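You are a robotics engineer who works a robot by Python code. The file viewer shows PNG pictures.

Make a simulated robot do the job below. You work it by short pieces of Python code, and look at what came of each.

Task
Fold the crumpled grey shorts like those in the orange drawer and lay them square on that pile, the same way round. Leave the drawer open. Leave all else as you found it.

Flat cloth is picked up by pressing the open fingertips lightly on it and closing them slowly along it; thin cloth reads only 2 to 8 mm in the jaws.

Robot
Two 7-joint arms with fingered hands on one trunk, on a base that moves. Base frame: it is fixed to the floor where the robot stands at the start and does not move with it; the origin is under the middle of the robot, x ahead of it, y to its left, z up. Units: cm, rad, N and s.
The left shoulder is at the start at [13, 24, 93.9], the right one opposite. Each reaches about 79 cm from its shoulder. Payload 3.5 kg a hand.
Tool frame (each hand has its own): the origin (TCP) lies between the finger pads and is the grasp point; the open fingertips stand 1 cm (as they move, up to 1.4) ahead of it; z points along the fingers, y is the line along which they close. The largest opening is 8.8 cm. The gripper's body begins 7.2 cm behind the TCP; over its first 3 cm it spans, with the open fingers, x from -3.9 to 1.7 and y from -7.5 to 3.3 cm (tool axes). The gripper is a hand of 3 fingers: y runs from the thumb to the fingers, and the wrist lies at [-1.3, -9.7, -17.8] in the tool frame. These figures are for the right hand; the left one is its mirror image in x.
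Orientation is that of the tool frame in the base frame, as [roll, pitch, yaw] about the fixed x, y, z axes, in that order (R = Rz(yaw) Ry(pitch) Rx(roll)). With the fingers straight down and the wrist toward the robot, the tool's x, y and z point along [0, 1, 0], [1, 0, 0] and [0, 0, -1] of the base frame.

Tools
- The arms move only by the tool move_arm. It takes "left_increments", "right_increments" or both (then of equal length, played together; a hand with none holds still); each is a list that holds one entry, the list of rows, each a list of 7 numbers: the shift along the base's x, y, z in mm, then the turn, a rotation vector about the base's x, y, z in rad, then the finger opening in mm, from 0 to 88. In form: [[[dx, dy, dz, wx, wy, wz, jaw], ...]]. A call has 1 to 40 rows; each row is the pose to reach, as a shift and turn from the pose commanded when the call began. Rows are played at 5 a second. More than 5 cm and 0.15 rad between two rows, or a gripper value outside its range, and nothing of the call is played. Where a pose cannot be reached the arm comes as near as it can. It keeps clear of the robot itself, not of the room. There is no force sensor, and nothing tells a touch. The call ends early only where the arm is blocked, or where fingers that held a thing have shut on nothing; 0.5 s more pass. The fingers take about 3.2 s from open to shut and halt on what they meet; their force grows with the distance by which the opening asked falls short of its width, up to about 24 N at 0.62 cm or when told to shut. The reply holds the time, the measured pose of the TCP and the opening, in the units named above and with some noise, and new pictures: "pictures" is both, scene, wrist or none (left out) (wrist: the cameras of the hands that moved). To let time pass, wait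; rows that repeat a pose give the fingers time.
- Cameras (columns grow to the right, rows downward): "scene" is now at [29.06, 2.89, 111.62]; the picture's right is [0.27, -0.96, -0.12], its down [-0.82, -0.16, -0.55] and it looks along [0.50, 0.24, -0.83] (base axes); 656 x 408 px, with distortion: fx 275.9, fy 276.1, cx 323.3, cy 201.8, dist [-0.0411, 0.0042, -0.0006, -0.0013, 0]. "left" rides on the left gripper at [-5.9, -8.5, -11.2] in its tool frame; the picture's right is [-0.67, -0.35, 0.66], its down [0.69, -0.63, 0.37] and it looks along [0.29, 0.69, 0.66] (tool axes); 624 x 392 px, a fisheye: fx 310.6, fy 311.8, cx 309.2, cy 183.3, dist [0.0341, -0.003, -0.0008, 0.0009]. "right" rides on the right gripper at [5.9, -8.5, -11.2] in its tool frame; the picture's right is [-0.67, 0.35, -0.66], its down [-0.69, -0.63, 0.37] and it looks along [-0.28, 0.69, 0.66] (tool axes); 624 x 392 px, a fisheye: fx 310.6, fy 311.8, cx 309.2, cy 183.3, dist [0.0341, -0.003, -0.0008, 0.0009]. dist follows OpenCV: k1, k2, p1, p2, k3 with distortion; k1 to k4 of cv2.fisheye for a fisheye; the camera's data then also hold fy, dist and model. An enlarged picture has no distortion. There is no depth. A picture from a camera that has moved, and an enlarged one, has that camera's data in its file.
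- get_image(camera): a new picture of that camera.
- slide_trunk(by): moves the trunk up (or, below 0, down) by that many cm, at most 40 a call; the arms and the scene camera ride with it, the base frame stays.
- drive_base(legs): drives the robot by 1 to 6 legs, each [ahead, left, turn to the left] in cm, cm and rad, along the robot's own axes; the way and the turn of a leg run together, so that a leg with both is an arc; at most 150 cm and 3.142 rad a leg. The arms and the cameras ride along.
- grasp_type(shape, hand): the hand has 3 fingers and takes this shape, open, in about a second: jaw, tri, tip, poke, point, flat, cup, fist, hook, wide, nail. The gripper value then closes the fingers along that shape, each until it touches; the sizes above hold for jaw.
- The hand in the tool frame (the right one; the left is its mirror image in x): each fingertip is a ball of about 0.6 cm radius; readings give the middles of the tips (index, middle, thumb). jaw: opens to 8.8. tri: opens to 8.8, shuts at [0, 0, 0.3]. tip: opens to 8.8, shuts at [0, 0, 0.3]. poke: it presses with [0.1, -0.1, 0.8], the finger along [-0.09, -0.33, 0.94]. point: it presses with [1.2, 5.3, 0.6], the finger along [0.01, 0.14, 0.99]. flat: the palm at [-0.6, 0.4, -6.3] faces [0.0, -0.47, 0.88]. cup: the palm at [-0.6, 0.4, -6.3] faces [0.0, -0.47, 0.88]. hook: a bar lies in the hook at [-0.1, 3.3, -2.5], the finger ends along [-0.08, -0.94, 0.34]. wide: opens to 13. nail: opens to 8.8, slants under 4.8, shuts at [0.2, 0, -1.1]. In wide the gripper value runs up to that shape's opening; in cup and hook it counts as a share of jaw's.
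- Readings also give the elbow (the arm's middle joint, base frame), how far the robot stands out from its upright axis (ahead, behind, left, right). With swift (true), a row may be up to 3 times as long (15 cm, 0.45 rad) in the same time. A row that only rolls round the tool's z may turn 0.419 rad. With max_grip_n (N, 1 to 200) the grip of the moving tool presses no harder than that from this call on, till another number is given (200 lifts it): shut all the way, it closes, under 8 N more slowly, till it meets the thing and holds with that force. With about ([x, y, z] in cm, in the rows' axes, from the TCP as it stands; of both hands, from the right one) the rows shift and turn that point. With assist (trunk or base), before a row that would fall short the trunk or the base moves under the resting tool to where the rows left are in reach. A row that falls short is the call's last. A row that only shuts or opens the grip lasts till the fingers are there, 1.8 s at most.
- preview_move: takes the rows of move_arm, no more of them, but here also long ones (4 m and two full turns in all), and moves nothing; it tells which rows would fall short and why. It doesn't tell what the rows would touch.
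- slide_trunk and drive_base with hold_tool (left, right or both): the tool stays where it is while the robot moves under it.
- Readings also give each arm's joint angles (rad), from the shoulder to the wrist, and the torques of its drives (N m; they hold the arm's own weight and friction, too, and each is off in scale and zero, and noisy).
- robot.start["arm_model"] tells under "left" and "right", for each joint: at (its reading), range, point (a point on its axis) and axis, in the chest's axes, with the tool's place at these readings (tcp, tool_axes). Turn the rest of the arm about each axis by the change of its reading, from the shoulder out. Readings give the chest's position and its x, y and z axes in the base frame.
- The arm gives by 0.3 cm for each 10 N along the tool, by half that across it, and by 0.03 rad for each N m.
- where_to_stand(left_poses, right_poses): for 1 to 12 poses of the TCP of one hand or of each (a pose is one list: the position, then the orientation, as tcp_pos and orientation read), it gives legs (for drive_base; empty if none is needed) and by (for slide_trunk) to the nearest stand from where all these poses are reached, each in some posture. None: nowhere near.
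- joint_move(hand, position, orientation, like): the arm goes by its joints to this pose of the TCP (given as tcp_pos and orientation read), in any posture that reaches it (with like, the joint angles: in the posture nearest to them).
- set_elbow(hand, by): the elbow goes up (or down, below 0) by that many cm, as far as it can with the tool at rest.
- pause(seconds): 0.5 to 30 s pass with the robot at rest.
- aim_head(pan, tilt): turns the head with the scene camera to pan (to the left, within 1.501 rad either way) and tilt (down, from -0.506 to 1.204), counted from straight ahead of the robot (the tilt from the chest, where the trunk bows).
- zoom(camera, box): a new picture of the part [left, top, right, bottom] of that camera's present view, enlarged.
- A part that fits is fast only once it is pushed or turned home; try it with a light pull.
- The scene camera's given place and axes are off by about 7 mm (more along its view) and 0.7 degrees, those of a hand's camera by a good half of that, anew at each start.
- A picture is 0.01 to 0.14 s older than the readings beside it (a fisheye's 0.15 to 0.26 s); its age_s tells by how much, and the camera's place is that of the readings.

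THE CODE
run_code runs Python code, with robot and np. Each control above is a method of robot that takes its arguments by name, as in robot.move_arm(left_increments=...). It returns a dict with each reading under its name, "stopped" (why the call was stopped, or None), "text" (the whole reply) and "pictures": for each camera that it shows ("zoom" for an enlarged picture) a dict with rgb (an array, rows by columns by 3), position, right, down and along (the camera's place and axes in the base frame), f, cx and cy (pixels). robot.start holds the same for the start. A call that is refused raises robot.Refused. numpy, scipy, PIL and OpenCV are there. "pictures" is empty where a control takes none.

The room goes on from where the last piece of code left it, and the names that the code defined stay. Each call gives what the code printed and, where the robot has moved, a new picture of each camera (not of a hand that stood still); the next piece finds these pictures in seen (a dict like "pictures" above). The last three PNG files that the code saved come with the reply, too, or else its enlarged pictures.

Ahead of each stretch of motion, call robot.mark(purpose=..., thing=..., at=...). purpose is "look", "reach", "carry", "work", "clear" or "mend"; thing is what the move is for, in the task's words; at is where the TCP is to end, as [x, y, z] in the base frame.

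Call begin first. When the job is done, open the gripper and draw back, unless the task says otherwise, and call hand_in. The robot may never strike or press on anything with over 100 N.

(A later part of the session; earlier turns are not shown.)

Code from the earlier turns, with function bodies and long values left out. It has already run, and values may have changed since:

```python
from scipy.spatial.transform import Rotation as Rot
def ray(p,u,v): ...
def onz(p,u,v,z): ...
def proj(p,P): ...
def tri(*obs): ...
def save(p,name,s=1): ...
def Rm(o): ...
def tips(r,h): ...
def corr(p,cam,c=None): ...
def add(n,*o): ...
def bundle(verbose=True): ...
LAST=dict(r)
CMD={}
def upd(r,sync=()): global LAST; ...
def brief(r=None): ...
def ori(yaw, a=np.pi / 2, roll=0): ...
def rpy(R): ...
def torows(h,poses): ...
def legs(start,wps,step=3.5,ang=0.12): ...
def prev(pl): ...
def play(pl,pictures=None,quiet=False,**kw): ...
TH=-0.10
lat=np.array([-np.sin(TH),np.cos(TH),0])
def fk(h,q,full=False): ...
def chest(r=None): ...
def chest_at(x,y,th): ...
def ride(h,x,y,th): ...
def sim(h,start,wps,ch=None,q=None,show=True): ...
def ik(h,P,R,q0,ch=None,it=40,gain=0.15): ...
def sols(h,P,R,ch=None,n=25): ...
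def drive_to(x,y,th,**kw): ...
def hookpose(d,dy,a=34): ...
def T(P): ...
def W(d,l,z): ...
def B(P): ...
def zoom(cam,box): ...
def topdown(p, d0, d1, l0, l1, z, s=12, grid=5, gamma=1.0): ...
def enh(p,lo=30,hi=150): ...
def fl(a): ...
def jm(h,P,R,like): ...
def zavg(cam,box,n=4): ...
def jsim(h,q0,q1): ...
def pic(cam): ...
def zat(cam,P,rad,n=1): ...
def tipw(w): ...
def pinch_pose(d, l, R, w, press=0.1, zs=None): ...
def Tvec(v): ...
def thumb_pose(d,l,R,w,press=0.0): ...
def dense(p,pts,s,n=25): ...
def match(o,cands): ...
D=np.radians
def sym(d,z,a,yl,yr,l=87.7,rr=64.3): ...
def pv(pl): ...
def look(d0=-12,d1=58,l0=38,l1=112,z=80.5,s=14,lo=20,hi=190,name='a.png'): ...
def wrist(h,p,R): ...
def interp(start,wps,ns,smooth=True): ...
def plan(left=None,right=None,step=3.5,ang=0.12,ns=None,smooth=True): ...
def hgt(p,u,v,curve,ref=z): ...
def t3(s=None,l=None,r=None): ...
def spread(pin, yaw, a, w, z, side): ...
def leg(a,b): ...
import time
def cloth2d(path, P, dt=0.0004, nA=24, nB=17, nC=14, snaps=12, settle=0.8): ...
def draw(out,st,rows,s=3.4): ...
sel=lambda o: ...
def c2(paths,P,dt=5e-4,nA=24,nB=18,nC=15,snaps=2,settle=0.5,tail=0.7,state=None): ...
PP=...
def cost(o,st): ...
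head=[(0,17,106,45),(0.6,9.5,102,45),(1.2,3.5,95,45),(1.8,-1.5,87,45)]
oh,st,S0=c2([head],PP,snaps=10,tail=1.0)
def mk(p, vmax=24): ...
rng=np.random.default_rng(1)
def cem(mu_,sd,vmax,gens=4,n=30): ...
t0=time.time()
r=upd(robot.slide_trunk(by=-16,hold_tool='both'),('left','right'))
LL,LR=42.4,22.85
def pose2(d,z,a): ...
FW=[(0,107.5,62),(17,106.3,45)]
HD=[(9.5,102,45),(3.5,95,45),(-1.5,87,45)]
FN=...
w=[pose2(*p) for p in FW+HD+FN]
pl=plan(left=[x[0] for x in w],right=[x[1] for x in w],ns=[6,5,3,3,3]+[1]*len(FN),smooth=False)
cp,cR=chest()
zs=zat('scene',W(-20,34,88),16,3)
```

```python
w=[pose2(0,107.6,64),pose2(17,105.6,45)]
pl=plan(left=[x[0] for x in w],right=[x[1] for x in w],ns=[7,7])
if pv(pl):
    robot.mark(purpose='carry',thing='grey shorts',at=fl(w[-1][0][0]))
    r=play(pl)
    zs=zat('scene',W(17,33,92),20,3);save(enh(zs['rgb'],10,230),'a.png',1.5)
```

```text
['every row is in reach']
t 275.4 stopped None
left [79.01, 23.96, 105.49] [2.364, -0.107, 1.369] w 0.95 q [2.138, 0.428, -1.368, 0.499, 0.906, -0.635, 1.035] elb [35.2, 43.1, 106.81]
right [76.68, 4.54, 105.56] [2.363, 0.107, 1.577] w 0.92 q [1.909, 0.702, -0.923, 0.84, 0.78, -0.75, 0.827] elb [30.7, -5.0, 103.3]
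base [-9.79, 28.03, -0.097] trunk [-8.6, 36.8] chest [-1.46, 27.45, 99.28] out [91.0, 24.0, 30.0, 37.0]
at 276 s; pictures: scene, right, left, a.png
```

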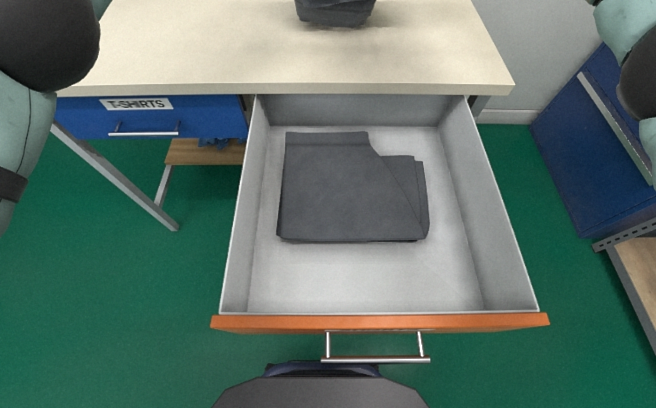

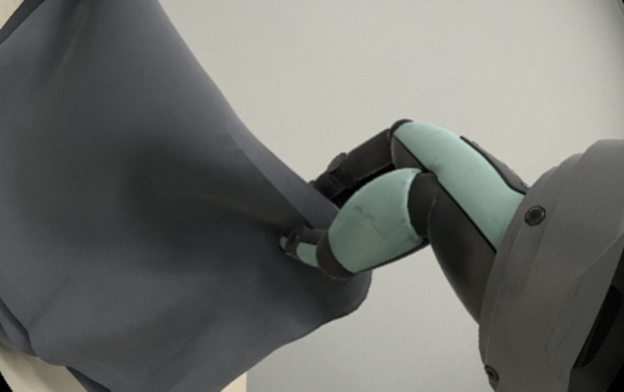

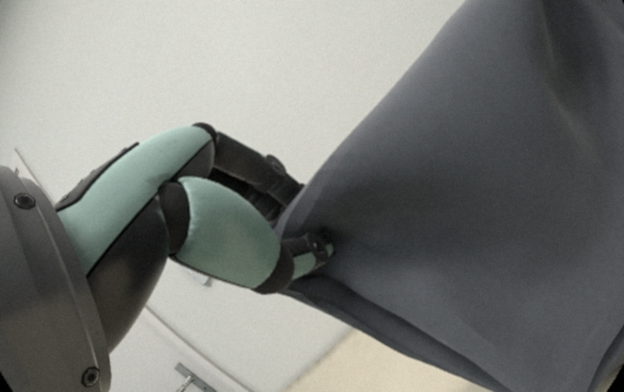

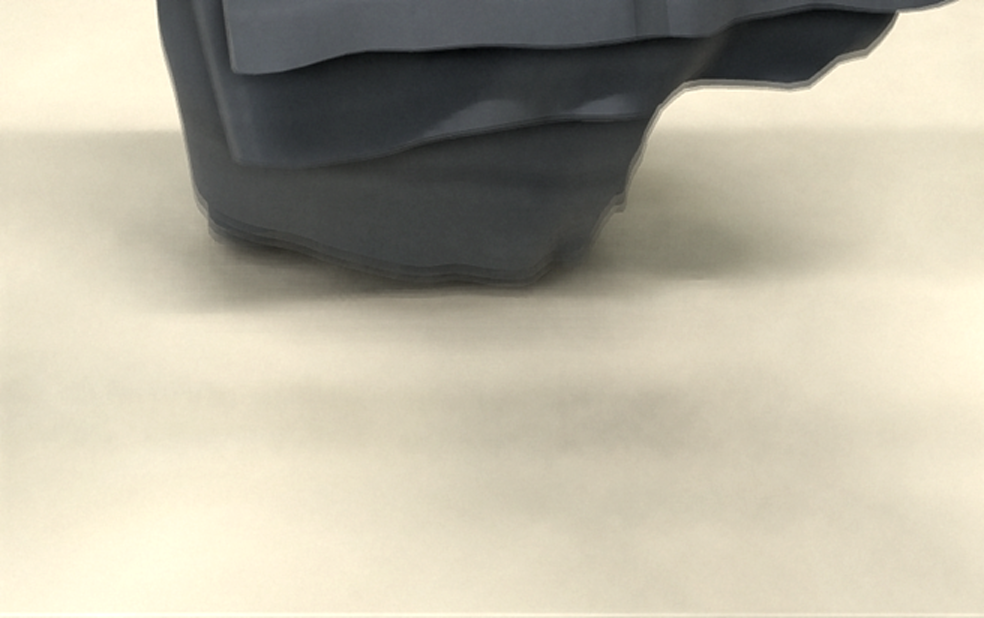

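```python
w=[pose2(*p) for p in[(13.3,103.8,45),(9.5,101.8,45),(5.5,97.6,45)]]
pl=plan(left=[x[0] for x in w],right=[x[1] for x in w],ns=[2,2,3],smooth=False)
if pv(pl):
    robot.mark(purpose='work',thing='grey shorts (trail waist and legs together)',at=fl(w[-1][0][0]))
    r=play(pl)
    zs=zat('scene',W(10,33,86),20,2);save(enh(zs['rgb'],10,200),'a.png',1.5)
```

```text
['every row is in reach']
t 280.4 stopped None
left [67.25, 25.2, 97.5] [2.361, -0.107, 1.362] w 0.95 q [1.962, 0.827, -1.374, 1.546, 0.637, -1.232, 1.763] elb [35.8, 56.1, 104.4]
right [65.27, 5.7, 97.56] [2.363, 0.107, 1.577] w 0.92 q [1.552, 0.97, -0.834, 1.669, 0.597, -1.162, 1.339] elb [25.8, -14.7, 96.3]
base [-9.79, 28.03, -0.097] trunk [-8.6, 36.8] chest [-1.49, 27.46, 99.19] out [79.0, 24.0, 39.0, 47.0]
at 281 s; pictures: scene, right, left, a.png
```

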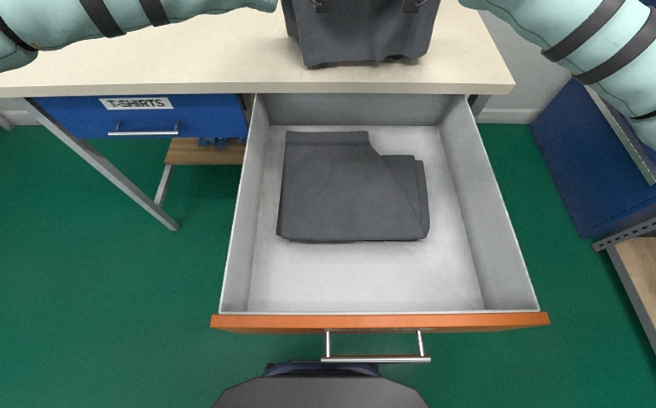

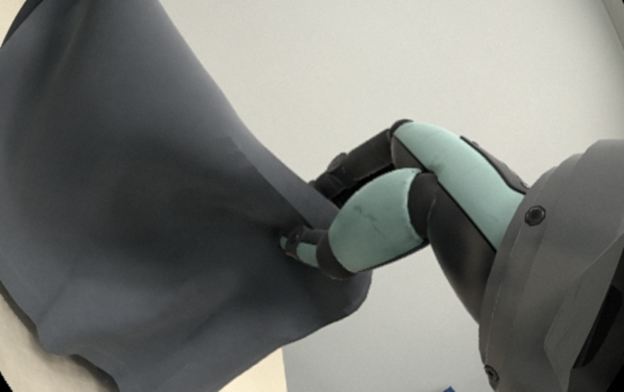

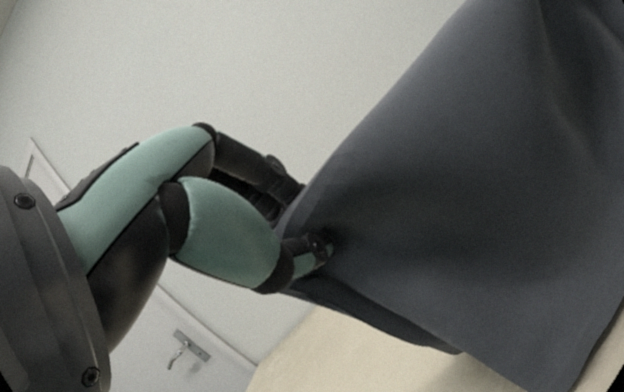

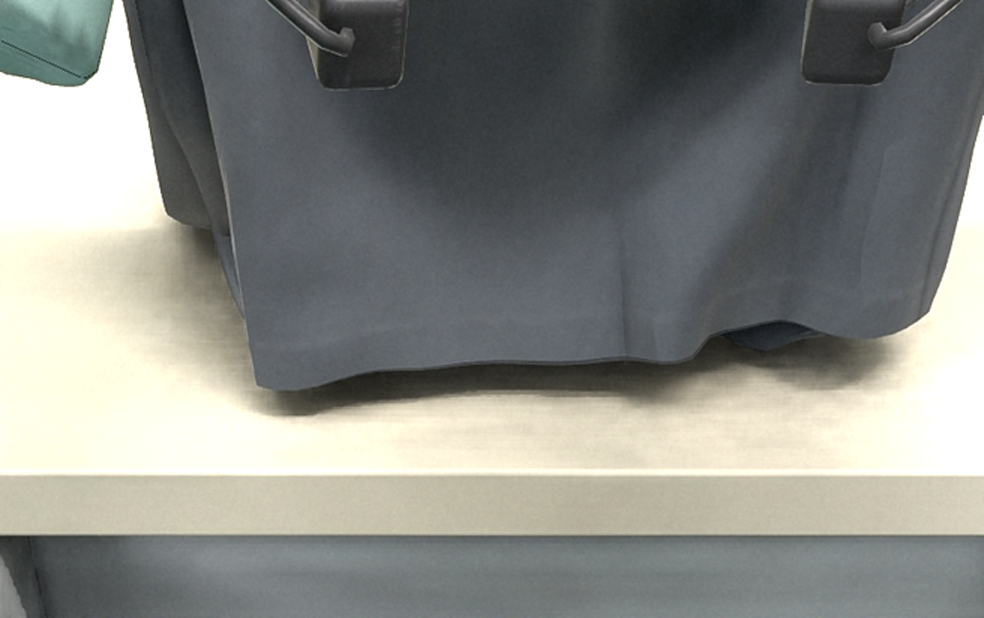

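```python
w=[pose2(*p) for p in[(2.5,95.8,45),(0,92,45),(-1.5,87,45)]]
pl=plan(left=[x[0] for x in w],right=[x[1] for x in w],ns=[2,2,3],smooth=False)
if pv(pl):
    robot.mark(purpose='work',thing='grey shorts (trail waist and legs together)',at=fl(w[-1][0][0]))
    r=play(pl)
    zs=zat('scene',W(3,33,82),22,2);save(enh(zs['rgb'],10,200),'a.png',1.5)
    print([np.round(T(np.array(r[h+'_elbow']))) for h in('left','right')])
```

```text
['every row is in reach']
t 284.0 stopped None
left [60.24, 25.89, 86.88] [2.361, -0.107, 1.362] w 0.95 q [1.745, 0.843, -1.417, 1.847, 0.464, -1.513, 2.046] elb [35.6, 58.4, 98.4]
right [58.28, 6.43, 86.96] [2.363, 0.107, 1.577] w 0.92 q [1.255, 1.007, -0.859, 1.969, 0.335, -1.281, 1.588] elb [21.7, -17.4, 90.2]
base [-9.79, 28.03, -0.097] trunk [-8.6, 36.8] chest [-1.58, 27.47, 99.23] out [72.0, 24.0, 40.0, 49.0]
[array([-29.,  72.,  98.]), array([-36.,  -5.,  90.])]
at 284 s; pictures: scene, right, left, a.png
```

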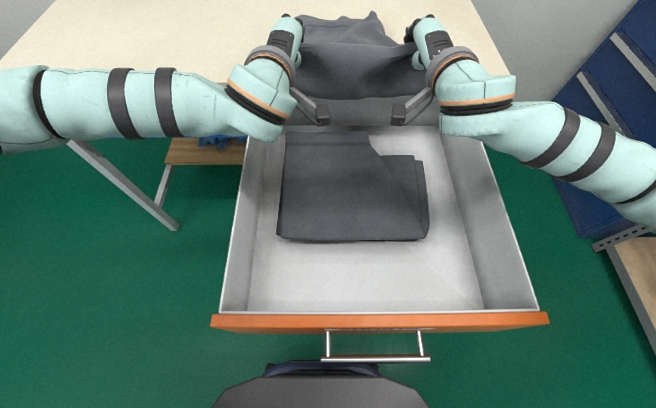

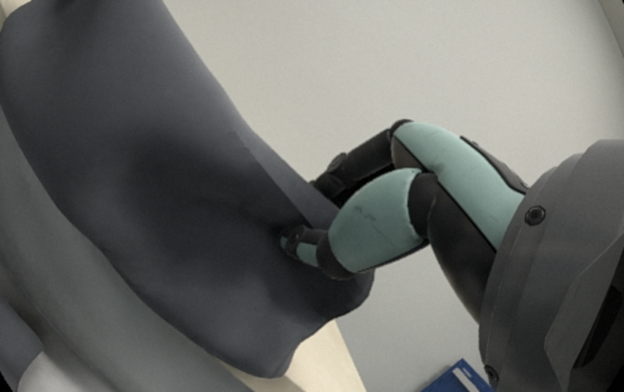

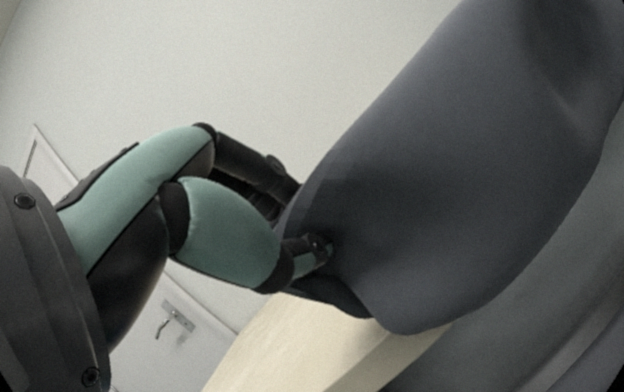

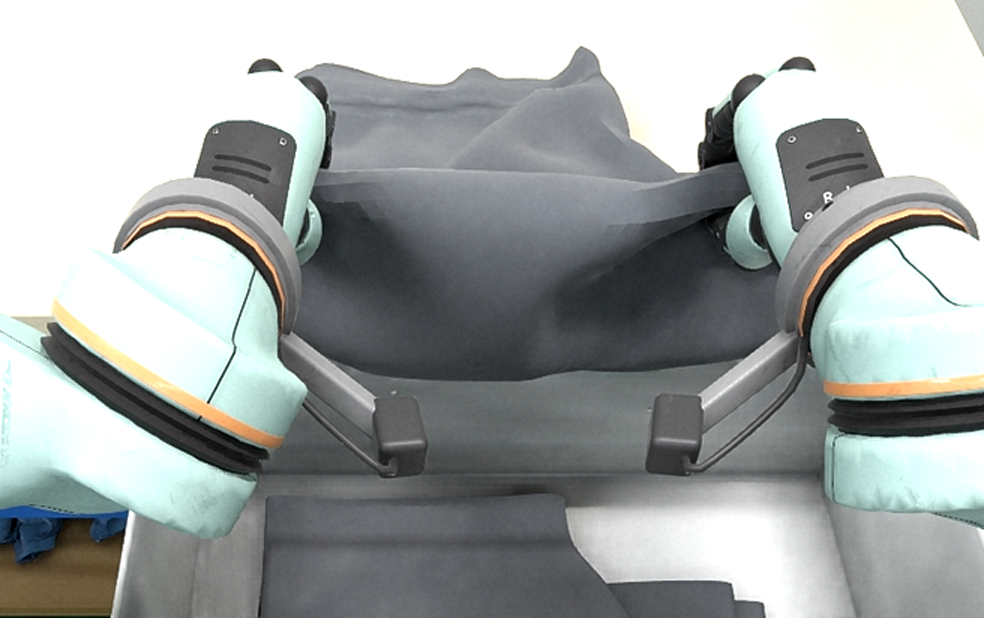

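```python
keep={h:list(CMD[h]) for h in CMD}
robot.mark(purpose='carry',thing='grey shorts',at=fl(W(-24,LL,67.8)))
r=upd(robot.slide_trunk(by=13,hold_tool='both'),('left','right'));brief(r)
print([np.round(T(CMD[h][0]),2) for h in('left','right')],[np.round(T(np.array(r[h+'_elbow']))) for h in('left','right')])
FN=[(-3.8,83.4,45),(-6.1,79.7,47),(-9.4,76.6,53),(-13,75.6,60),(-16.6,74.8,67),(-20,73.4,74),(-22.7,71.6,80),(-23.8,69.2,84),(-24.0,68.2,85)]
w=[pose2(*p) for p in FN]
pl=plan(left=[x[0] for x in w],right=[x[1] for x in w],ns=[1]*len(FN),smooth=False);print(len(pl['left']));pv(pl)
cp,cR=chest()
for h in('left','right'):
    q=np.array(LAST[h+'_joint angles'])
    for i,(p,R,j) in enumerate(pl[h]):
        q,e=ik(h,p,R,q)
        if i%2==0:
            pts=cp+fk(h,q,True)[2]@cR.T
            print(h,i,np.round(T(p),1),'q',np.round(q,2),'elb',np.round(T(pts[3])),'wr',np.round(T(pts[5])))
zs=zat('scene',W(6,33,82),22,2);save(enh(zs['rgb'],10,200),'a.png',1.5)
save(enh(topdown(zs,-8,28,12,54,80.8,s=18),20,190),'b.png',1)
```

```text
t 286.7 stopped None
left [60.25, 25.87, 86.8] [2.361, -0.107, 1.362] w 0.95 q [1.414, 0.517, -1.649, 1.292, 0.07, -1.194, 2.276] elb [29.5, 53.1, 106.6]
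right [58.3, 6.34, 86.86] [2.365, 0.107, 1.578] w 0.92 q [1.002, 0.719, -1.079, 1.436, -0.215, -0.901, 1.82] elb [16.8, -11.9, 99.7]
base [-9.79, 28.03, -0.097] trunk [-21.6, 23.8] chest [-7.58, 28.06, 113.87] out [72.0, 24.0, 36.0, 45.0]
[array([-1.48, 42.37, 86.8 ]), array([-1.47, 22.74, 86.86])] [array([-35.,  66., 107.]), array([-41.,   0., 100.])]
9
['every row is in reach']
left 0 [-3.8 42.4 83.4] q [ 1.28  0.49 -1.57  1.29 -0.04 -1.21  2.25] elb [-36.  67. 103.] wr [-23.  45.  89.]
left 2 [-9.4 42.4 76.6] q [ 1.07  0.48 -1.44  1.37 -0.07 -1.22  2.12] elb [-39.  68.  98.] wr [-28.  45.  85.]
left 4 [-16.6  42.4  74.8] q [ 0.94  0.54 -1.31  1.63  0.2  -1.34  1.89] elb [-42.  71.  96.] wr [-32.  45.  88.]
left 6 [-22.7  42.4  71.6] q [ 0.84  0.54 -1.24  1.73  0.4  -1.42  1.78] elb [-44.  72.  93.] wr [-35.  45.  87.]
left 8 [-24.   42.4  68.2] q [ 0.79  0.5  -1.22  1.65  0.42 -1.35  1.71] elb [-45.  71.  92.] wr [-35.  45.  85.]
right 0 [-3.8 22.8 83.4] q [ 0.9   0.68 -1.06  1.43 -0.34 -0.9   1.86] elb [-43.   1.  97.] wr [-23.  20.  89.]
right 2 [-9.4 22.8 76.6] q [ 0.76  0.67 -1.04  1.51 -0.29 -0.92  1.79] elb [-46.  -0.  94.] wr [-28.  20.  85.]
right 4 [-16.6  22.8  74.8] q [ 0.67  0.75 -1.01  1.76  0.1  -1.1   1.6 ] elb [-48.  -3.  94.] wr [-32.  20.  88.]
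right 6 [-22.7  22.8  71.6] q [ 0.61  0.77 -1.01  1.86  0.35 -1.22  1.53] elb [-50.  -4.  93.] wr [-35.  20.  87.]
right 8 [-24.   22.8  68.2] q [ 0.59  0.74 -1.02  1.78  0.39 -1.18  1.48] elb [-50.  -3.  92.] wr [-35.  20.  85.]
at 287 s; pictures: scene, a.png, b.png
```

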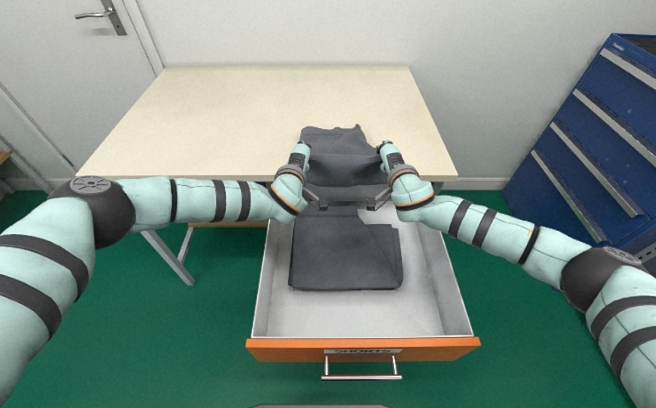

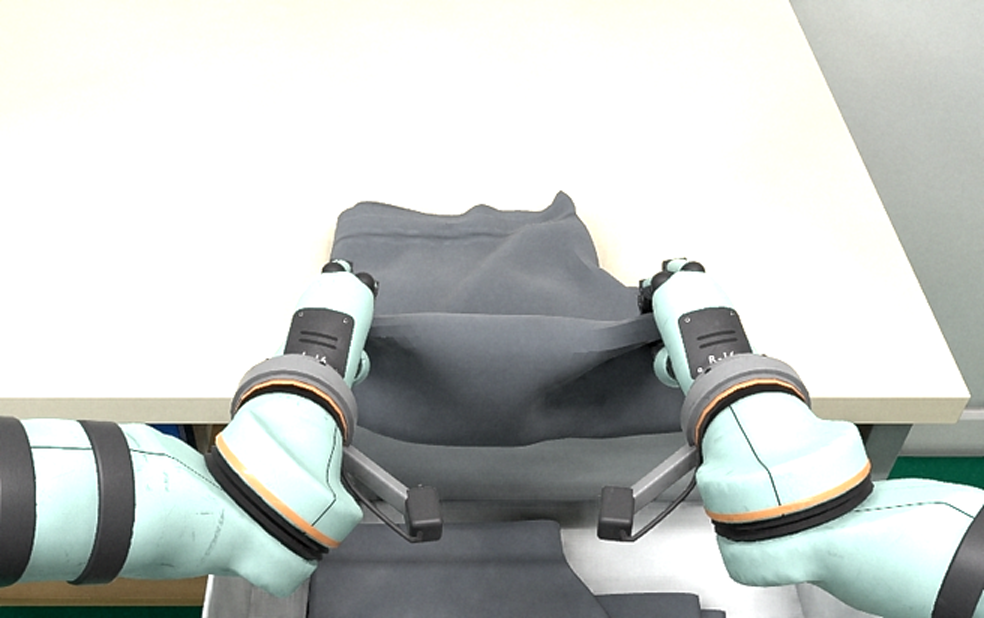

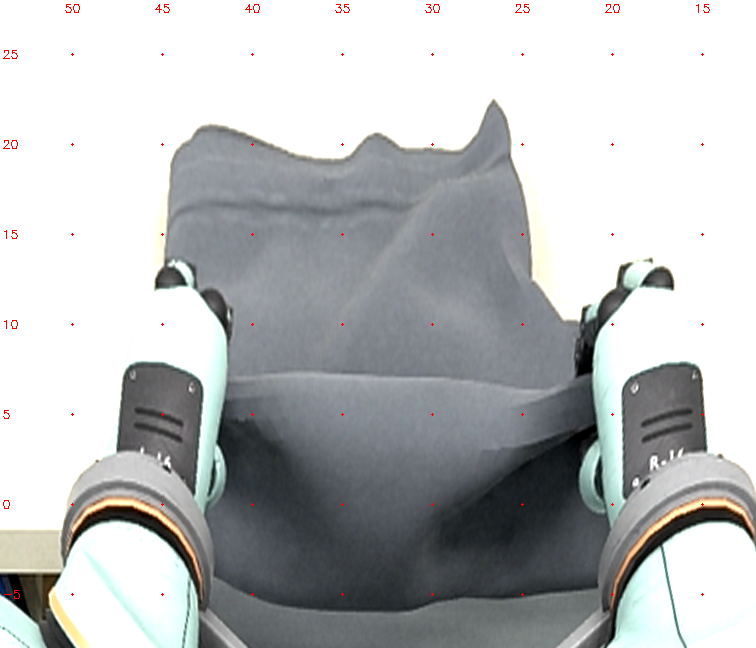

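```python
LL,LR=43.2,23.6
w=[pose2(*p) for p in FN]
pl=plan(left=[x[0] for x in w],right=[x[1] for x in w],ns=[1]*len(FN),smooth=False);print(len(pl['left']))
if pv(pl):
    robot.mark(purpose='carry',thing='grey shorts (onto the pile)',at=fl(w[-1][0][0]))
    r=play(pl)
    zs=zat('scene',W(-13,33,67),24,3);save(enh(zs['rgb'],10,160),'a.png',1.5)
    save(enh(topdown(zs,-35,8,8,56,66.7,s=18),10,150),'b.png',1)
```

```text
9
['every row is in reach']
t 289.0 stopped None
left [37.94, 28.96, 68.79] [3.049, -0.012, 1.326] w 0.88 q [1.159, 0.578, -1.686, 1.686, 0.545, -1.312, 2.145] elb [26.2, 57.5, 100.3]
right [35.88, 9.55, 68.57] [3.049, 0.012, 1.618] w 0.84 q [0.705, 0.777, -1.182, 1.796, 0.396, -1.194, 1.644] elb [9.5, -14.7, 94.8]
base [-9.79, 28.03, -0.097] trunk [-21.6, 23.8] chest [-7.92, 28.13, 113.94] out [52.0, 24.0, 40.0, 48.0]
at 289 s; pictures: scene, right, left, a.png, b.png
```

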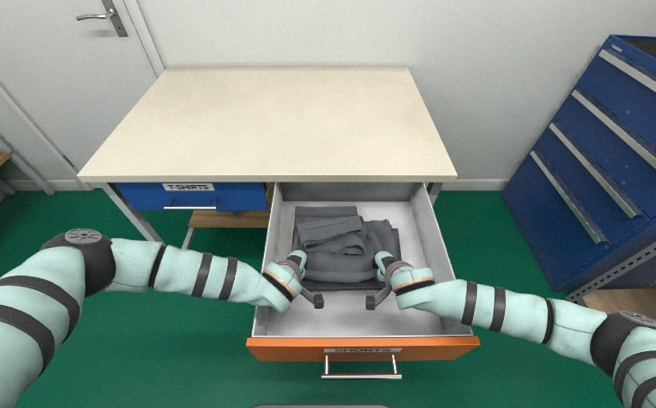

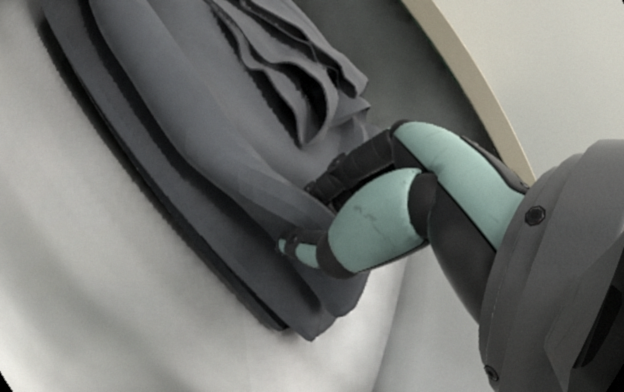

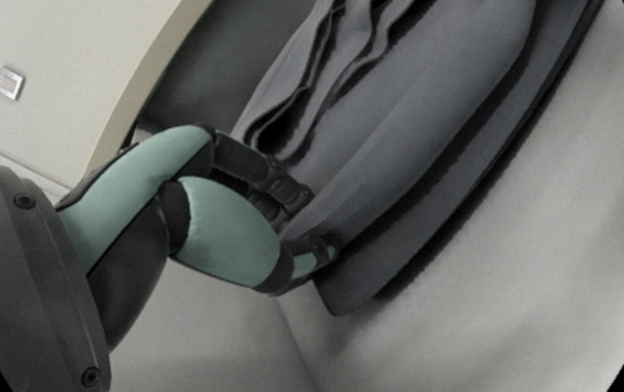

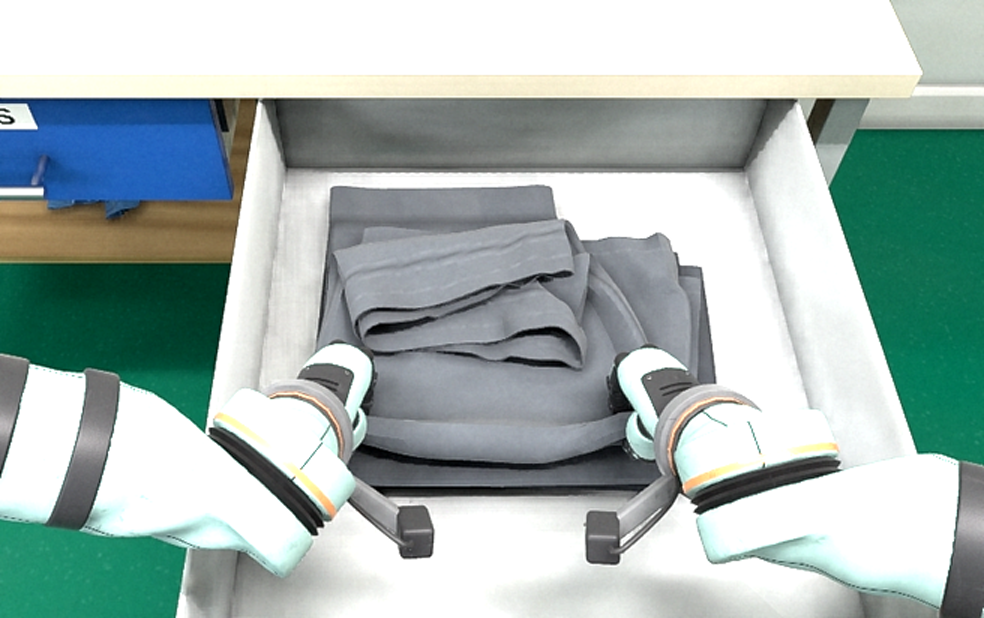

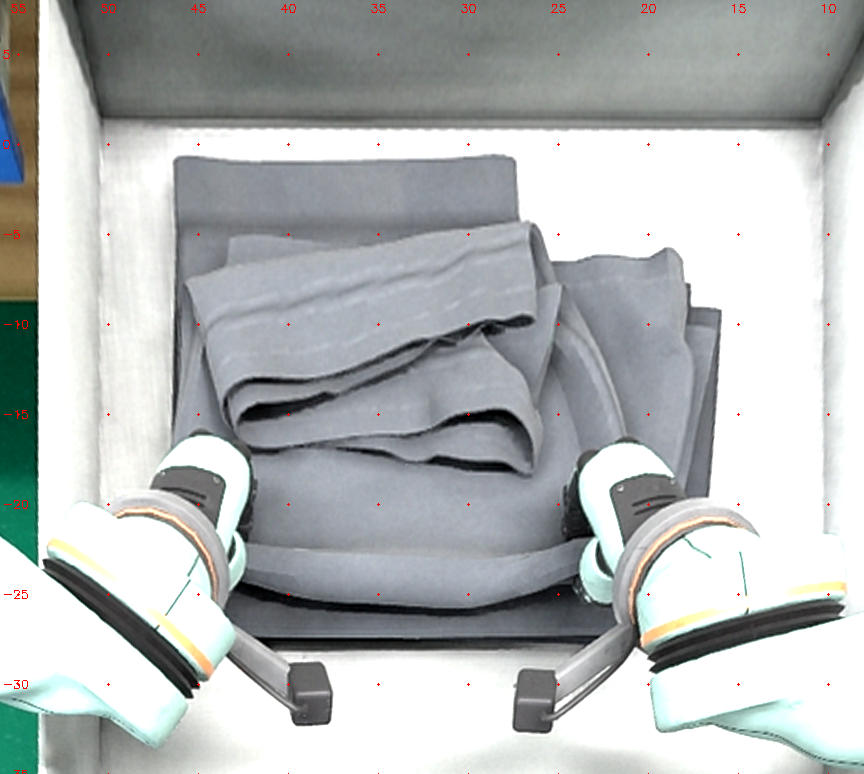

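```python
zl=zat('left',W(-13,35,68),13,2);zr=zat('right',W(-13,33,68),13,2)
save(np.hstack([enh(zl['rgb'],10,150),enh(zr['rgb'],10,150)]),'b.png',1.1)
zs=zat('scene',W(-11,35,68),14,4);save(enh(zs['rgb'],10,150),'c.png',1.5)
FLIP=dict(s=zs,l=zl,r=zr)
def mkstate(P,sf):
    ns=[26,20,17];xs=[];a0=D(85);off=[0.45,-0.2,-0.7];e=np.exp(-1j*a0)
    for c,n in enumerate(ns):
        i=np.arange(n-1);an=a0*(1-np.clip((i-[0,0.3,0.8][c])/[1.3,2.2,2.6][c],0,1))
        if c==0: an=an-np.pi*np.clip((i-sf)/3.,0,1)
        xs.append((-24+68.7j-70j)+e*(-1+1j*off[c])+np.concatenate([[0],np.cumsum(np.exp(-1j*an))]))
    x=np.concatenate(xs);u=np.diff(x);an=np.angle(u[1:]*u[:-1].conj());an[23:27]=0;an[43:47]=0
    ky=np.array(P)[:,3,None];return np.tile(x,(len(P),1)).astype(np.complex64),np.clip(0*an,an-ky,an+ky).astype(np.float32)
PP=[(2.6,0.9,0.5,0.4,0.1,4),(2.6,0.7,0.5,0.2,0.1,4),(3.3,0.8,0.3,0.3,0.1,2),(3.3,0.6,0.5,0.15,0.1,4),(4.3,0.7,0.4,0.1,0.1,2),(2.0,0.8,0.3,0.4,0.1,4)]
S1=mkstate(PP,15)
paths={}
for dt_,zt in[(-10,78),(-7,78),(-7,81),(-6,75),(-9,84),(-6,84)]:
    paths[(dt_,zt)]=[(0,-24,68.7,85),(0.7,(-24+dt_)/2-1,(68.7+zt)/2+1.5,70),(1.4,dt_,zt,60),(1.8,dt_,zt,60),(2.5,(-24+dt_)/2-1,(68.7+zt)/2+1.5,70),(3.3,-24,68.5,85)]
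o,st,_=c2(list(paths.values()),PP,state=S1,settle=0.4,snaps=10);c=cost(o,st)
for k,ci in zip(paths,c): print(k,np.round(ci,1),round(float(ci.mean()),1))
b=int(c.mean(1).argmin());save(draw(o,st,range(b*6,b*6+6)),'a.png',1)
```

```text
(-10, 78) [14.8 14.8 15.4 14.8 15.5 14.8] 15.0
(-7, 78) [14.5 14.  15.3 14.6 15.4 13.2] 14.5
(-7, 81) [14.8 14.1 17.6 14.5 15.9 14.1] 15.2
(-6, 75) [15.2 15.4 15.3 15.  15.6 14.8] 15.2
(-9, 84) [4.  3.9 6.2 4.7 3.1 3. ] 4.1
(-6, 84) [2.3 1.3 3.7 1.5 0.9 1.4] 1.9
at 289 s; pictures: b.png, c.png, a.png
```

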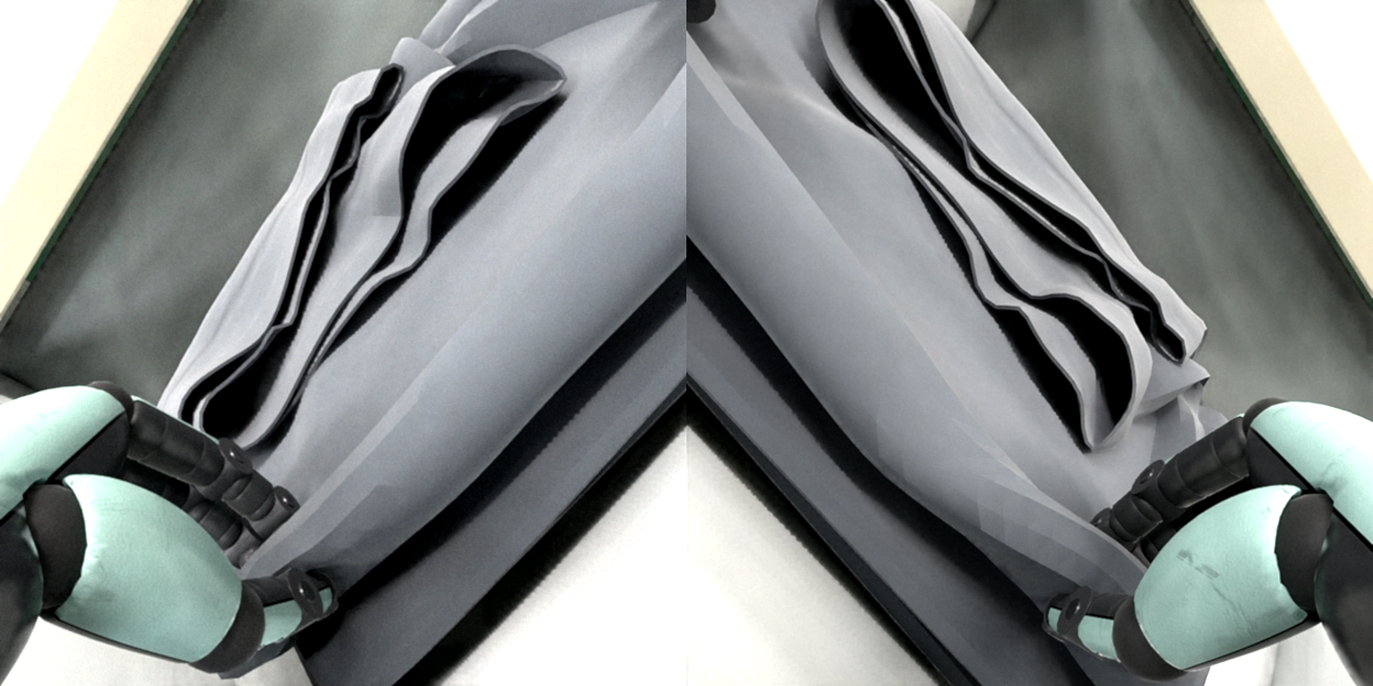

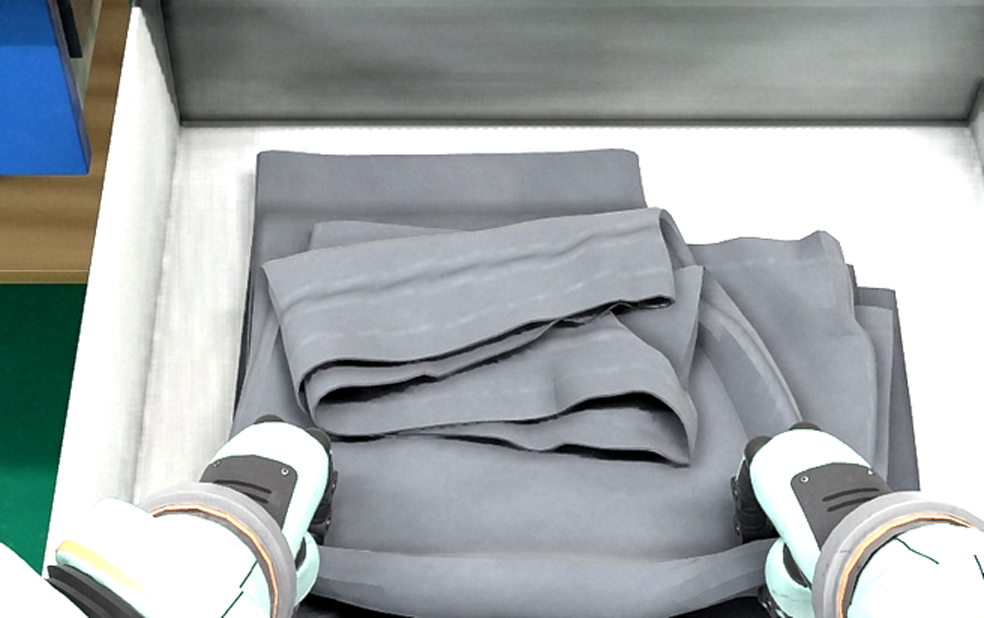

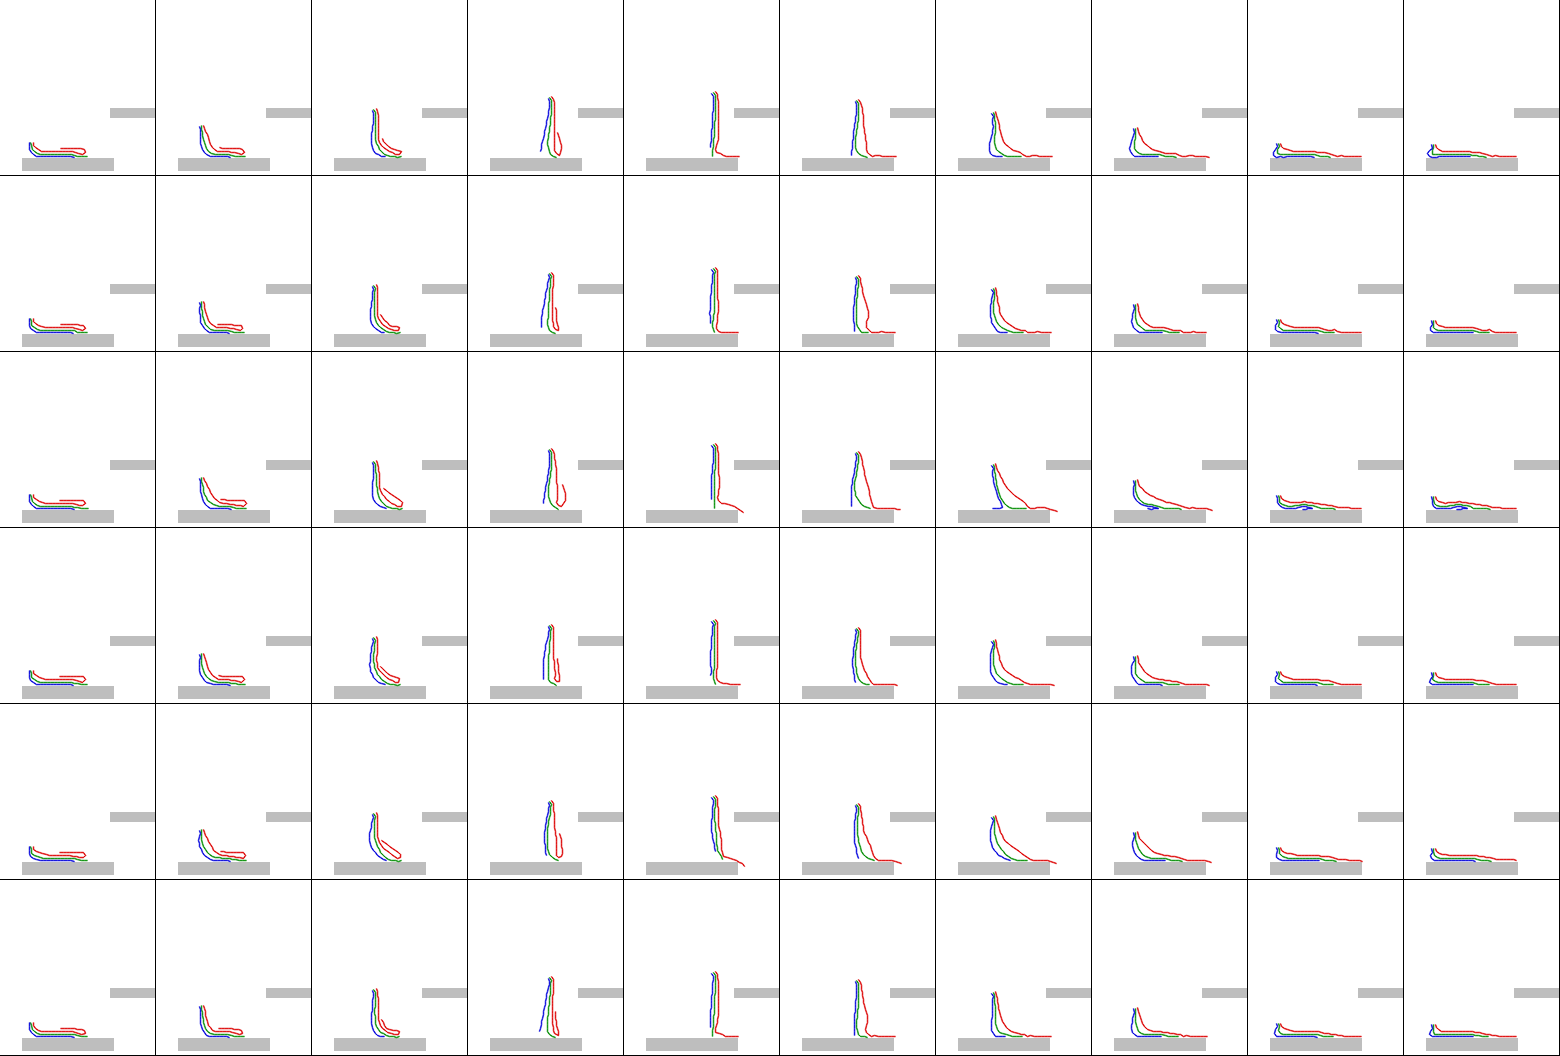

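```python
def t3(s=None,l=None,r=None):
    a=[]
    if s:a.append((FLIP['s'],s[0]/1.5,s[1]/1.5))
    if l:a.append((FLIP['l'],l[0]/1.1,l[1]/1.1))
    if r:a.append((FLIP['r'],(r[0]-686)/1.1,r[1]/1.1))
    X,e=tri(*a);return np.round(T(X),1),e
print('upper corner',t3((690,463),(563,80),(1090,448)))
print('lower corner',t3((673,300),(400,68),(1182,360)))
print('kink',t3((535,452),(415,270),(997,305)))
print('centre',t3((303,385),(185,415),None))
print('pile fold R corner',t3(None,None,None) if False else '')
for n,uv,zz in[('hinge L',(262,268),68.5),('hinge R',(660,208),68.5),('hinge upper R',(703,266),68),('hem in',(315,222),66),('hem out',(825,232),66.5),('pile band L',(258,152),65.2),('pile band R',(637,150),65.2)]:print(n,np.round(T(onz(FLIP['s'],uv[0]/1.5,uv[1]/1.5,zz)),1))
def mk2(da,za,dm,zm,sp=1.0):
    return [(0,-24,68.7,85),(0.7,-16,76.5,72),(1.3,da-2.5,za-3,60),(1.6,da,za,58),(2.0,da,za,58),(2.0+0.5*sp,dm,zm,62),(2.0+1.1*sp,(dm-24)/2-0.5,(zm+68.5)/2,75),(2.0+1.7*sp,-24,68.5,85)]
paths={}
for da,za in[(-5,82.5),(-5,84.5),(-4,86),(-6.5,84)]:
    for dm,zm in[(-8,80),(-10,80),(-12,80),(-10,78)]: paths[(da,za,dm,zm)]=mk2(da,za,dm,zm)
cs=[]
for sf in(12.5,16.5):
    o,st,_=c2(list(paths.values()),PP,state=mkstate(PP,sf),settle=0.4,snaps=10);cs.append(cost(o,st))
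for k,a,b in zip(paths,*cs): print(k,np.round(a,1),np.round(b,1),round(float((a.mean()+b.mean())/2),1))
```

```text
upper corner (array([-19.5,  26.8,  68.9]), [0.06, 0.2, 0.16])
lower corner (array([-12.5,  27. ,  70.7]), [0.02, 0.11, 0.11])
kink (array([-18.3,  33. ,  68.3]), [0.34, 0.23, 0.4])
centre (array([-17.3,  42.6,  71.8]), [0.42, 0.42])
pile fold R corner 
hinge L [-9.2 45.4 68.5]
hinge R [-5.7 26.8 68.5]
hinge upper R [-8.7 25.  68. ]
hem in [-4.6 43.3 66. ]
hem out [-5.7 18.6 66.5]
pile band L [ 0.5 46.5 65.2]
pile band R [ 0.5 27.1 65.2]
(-5, 82.5, -8, 80) [8.1 0.3 0.5 0.6 0.8 0.2] [12.  11.6 12.  12.2 12.4 11.3] 6.8
(-5, 82.5, -10, 80) [8.1 0.3 0.5 0.6 0.7 0.3] [12.  11.5 12.  12.4 12.7 11.3] 6.9
(-5, 82.5, -12, 80) [8.3 0.4 0.5 0.5 0.9 0.7] [12.  11.8 12.1 13.  13.4 11.6] 7.1
(-5, 82.5, -10, 78) [8.1 0.6 0.5 0.6 0.9 0.3] [12.  11.6 12.  12.2 12.5 11.3] 6.9
(-5, 84.5, -8, 80) [1.  1.1 3.4 0.6 0.8 7.7] [3.6 0.8 2.5 0.6 0.7 0.5] 1.9
(-5, 84.5, -10, 80) [2.9 0.7 2.3 0.5 0.8 7.7] [0.7 0.9 2.6 0.7 0.8 0.5] 1.8
(-5, 84.5, -12, 80) [1.3 1.  2.5 0.5 0.9 8.3] [1.  1.  3.4 0.9 1.1 0.7] 1.9
(-5, 84.5, -10, 78) [0.3 0.7 0.5 0.6 0.8 7.7] [0.1 0.3 0.8 0.7 0.7 0.3] 1.1
(-4, 86, -8, 80) [1.  0.8 2.4 0.6 0.8 0.7] [1.3 0.9 2.5 0.6 0.9 0.4] 1.1
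(-4, 86, -10, 80) [0.8 0.7 3.1 0.5 0.7 0.9] [0.7 1.  3.3 0.8 0.7 0.7] 1.2
(-4, 86, -12, 80) [1.1 0.9 1.4 0.6 1.  1.2] [1.1 1.3 2.2 0.9 1.  1.1] 1.1
(-4, 86, -10, 78) [0.9 0.7 0.7 0.6 0.8 0.7] [0.2 0.7 1.1 0.6 0.8 0.3] 0.7
(-6.5, 84, -8, 80) [0.8 1.3 3.7 0.7 0.7 8.1] [1.  0.8 4.  1.5 1.1 0.8] 2.1
(-6.5, 84, -10, 80) [2.2 1.1 3.6 0.8 0.6 8.2] [1.3 0.7 3.7 1.5 1.5 1. ] 2.2
(-6.5, 84, -12, 80) [2.3 1.3 3.2 1.  0.9 8.6] [0.9 1.1 3.1 1.6 1.5 1.1] 2.2
(-6.5, 84, -10, 78) [1.1 1.1 1.4 0.8 0.6 8. ] [0.5 0.7 1.3 1.4 1.4 0.7] 1.6
at 289 s; pictures: none, as the robot has not moved
```

```python
g=robot.get_image(camera='right');print({k:v for k,v in g.items() if k not in('pictures','text')});print(g['text'][:600])
ims=[]
for zz in(67.0,68.0):
    ims.append(np.hstack([enh(topdown(FLIP[k],-26,-8,22,46,zz,s=21,grid=2),20,130) for k in 'slr']))
save(np.vstack(ims),'a.png',1)
```

```text
{'stopped': None, 'taken': ''}
taken
at 289 s; pictures: a.png
```

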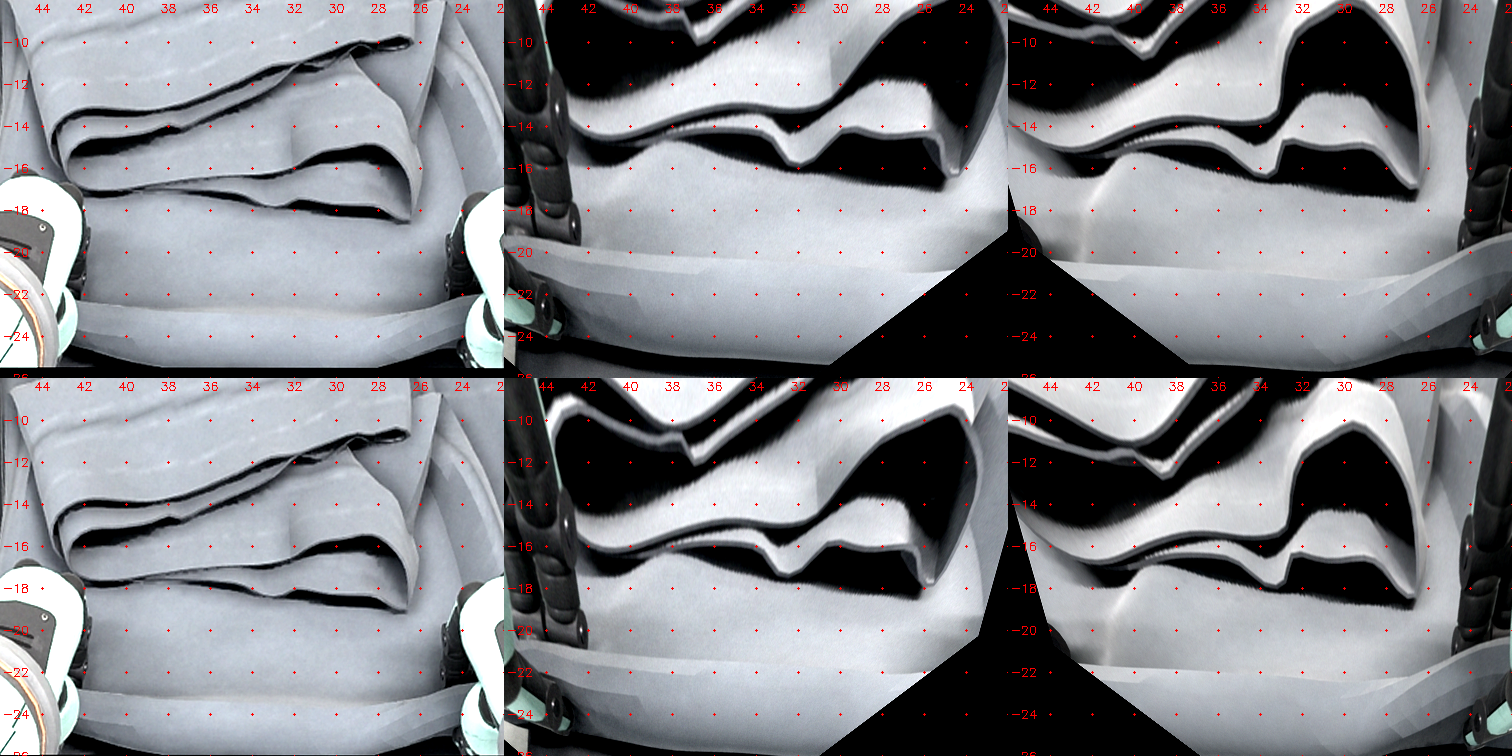

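```python
Rr=CMD['right'][1]
w=[(W(-24.2,23.6,68.9),Rr,26),(W(-24,24,74),Rr,26),(W(-21.4,30.3,73.5),ori(TH+0.5,D(80)),3),(W(-21.4,30.3,68.8),ori(TH+0.5,D(80)),0)]
pl=plan(right=w,ns=[5,3,5,4])
pl2=plan(right=w+[(W(-16,31,68.7),ori(TH+0.42,D(70)),0),(W(-2.5,32,67.6),ori(TH+0.2,D(56)),0)],ns=[5,3,5,4,3,6])
if pv(pl2):
    robot.mark(purpose='mend',thing='waistband of the grey shorts (flipped back on landing)',at=fl(w[-1][0]))
    r=play(pl)
    zs=zat('scene',W(-13,33,67),24,3);save(enh(zs['rgb'],10,160),'a.png',1.5)
    zl=zat('left',W(-17,33,68),11,2);zr=zat('right',W(-17,31,68),10,2)
    save(np.hstack([enh(zl['rgb'],10,150),enh(zr['rgb'],10,150)]),'b.png',1.1)
```

```text
['every row is in reach']
t 293.6 stopped None
left [37.92, 28.91, 68.79] [3.049, -0.012, 1.326] w 0.86 q [1.159, 0.579, -1.686, 1.691, 0.545, -1.319, 2.149] elb [26.2, 57.5, 100.3]
right [39.22, 15.92, 68.91] [2.965, -0.003, 1.968] w 0.0 q [0.824, 0.698, -1.255, 1.649, 0.339, -0.826, 1.325] elb [12.8, -12.3, 95.3]
base [-9.79, 28.03, -0.097] trunk [-21.6, 23.8] chest [-7.79, 28.08, 113.9] out [53.0, 24.0, 40.0, 45.0]
at 294 s; pictures: scene, right, a.png, b.png
```

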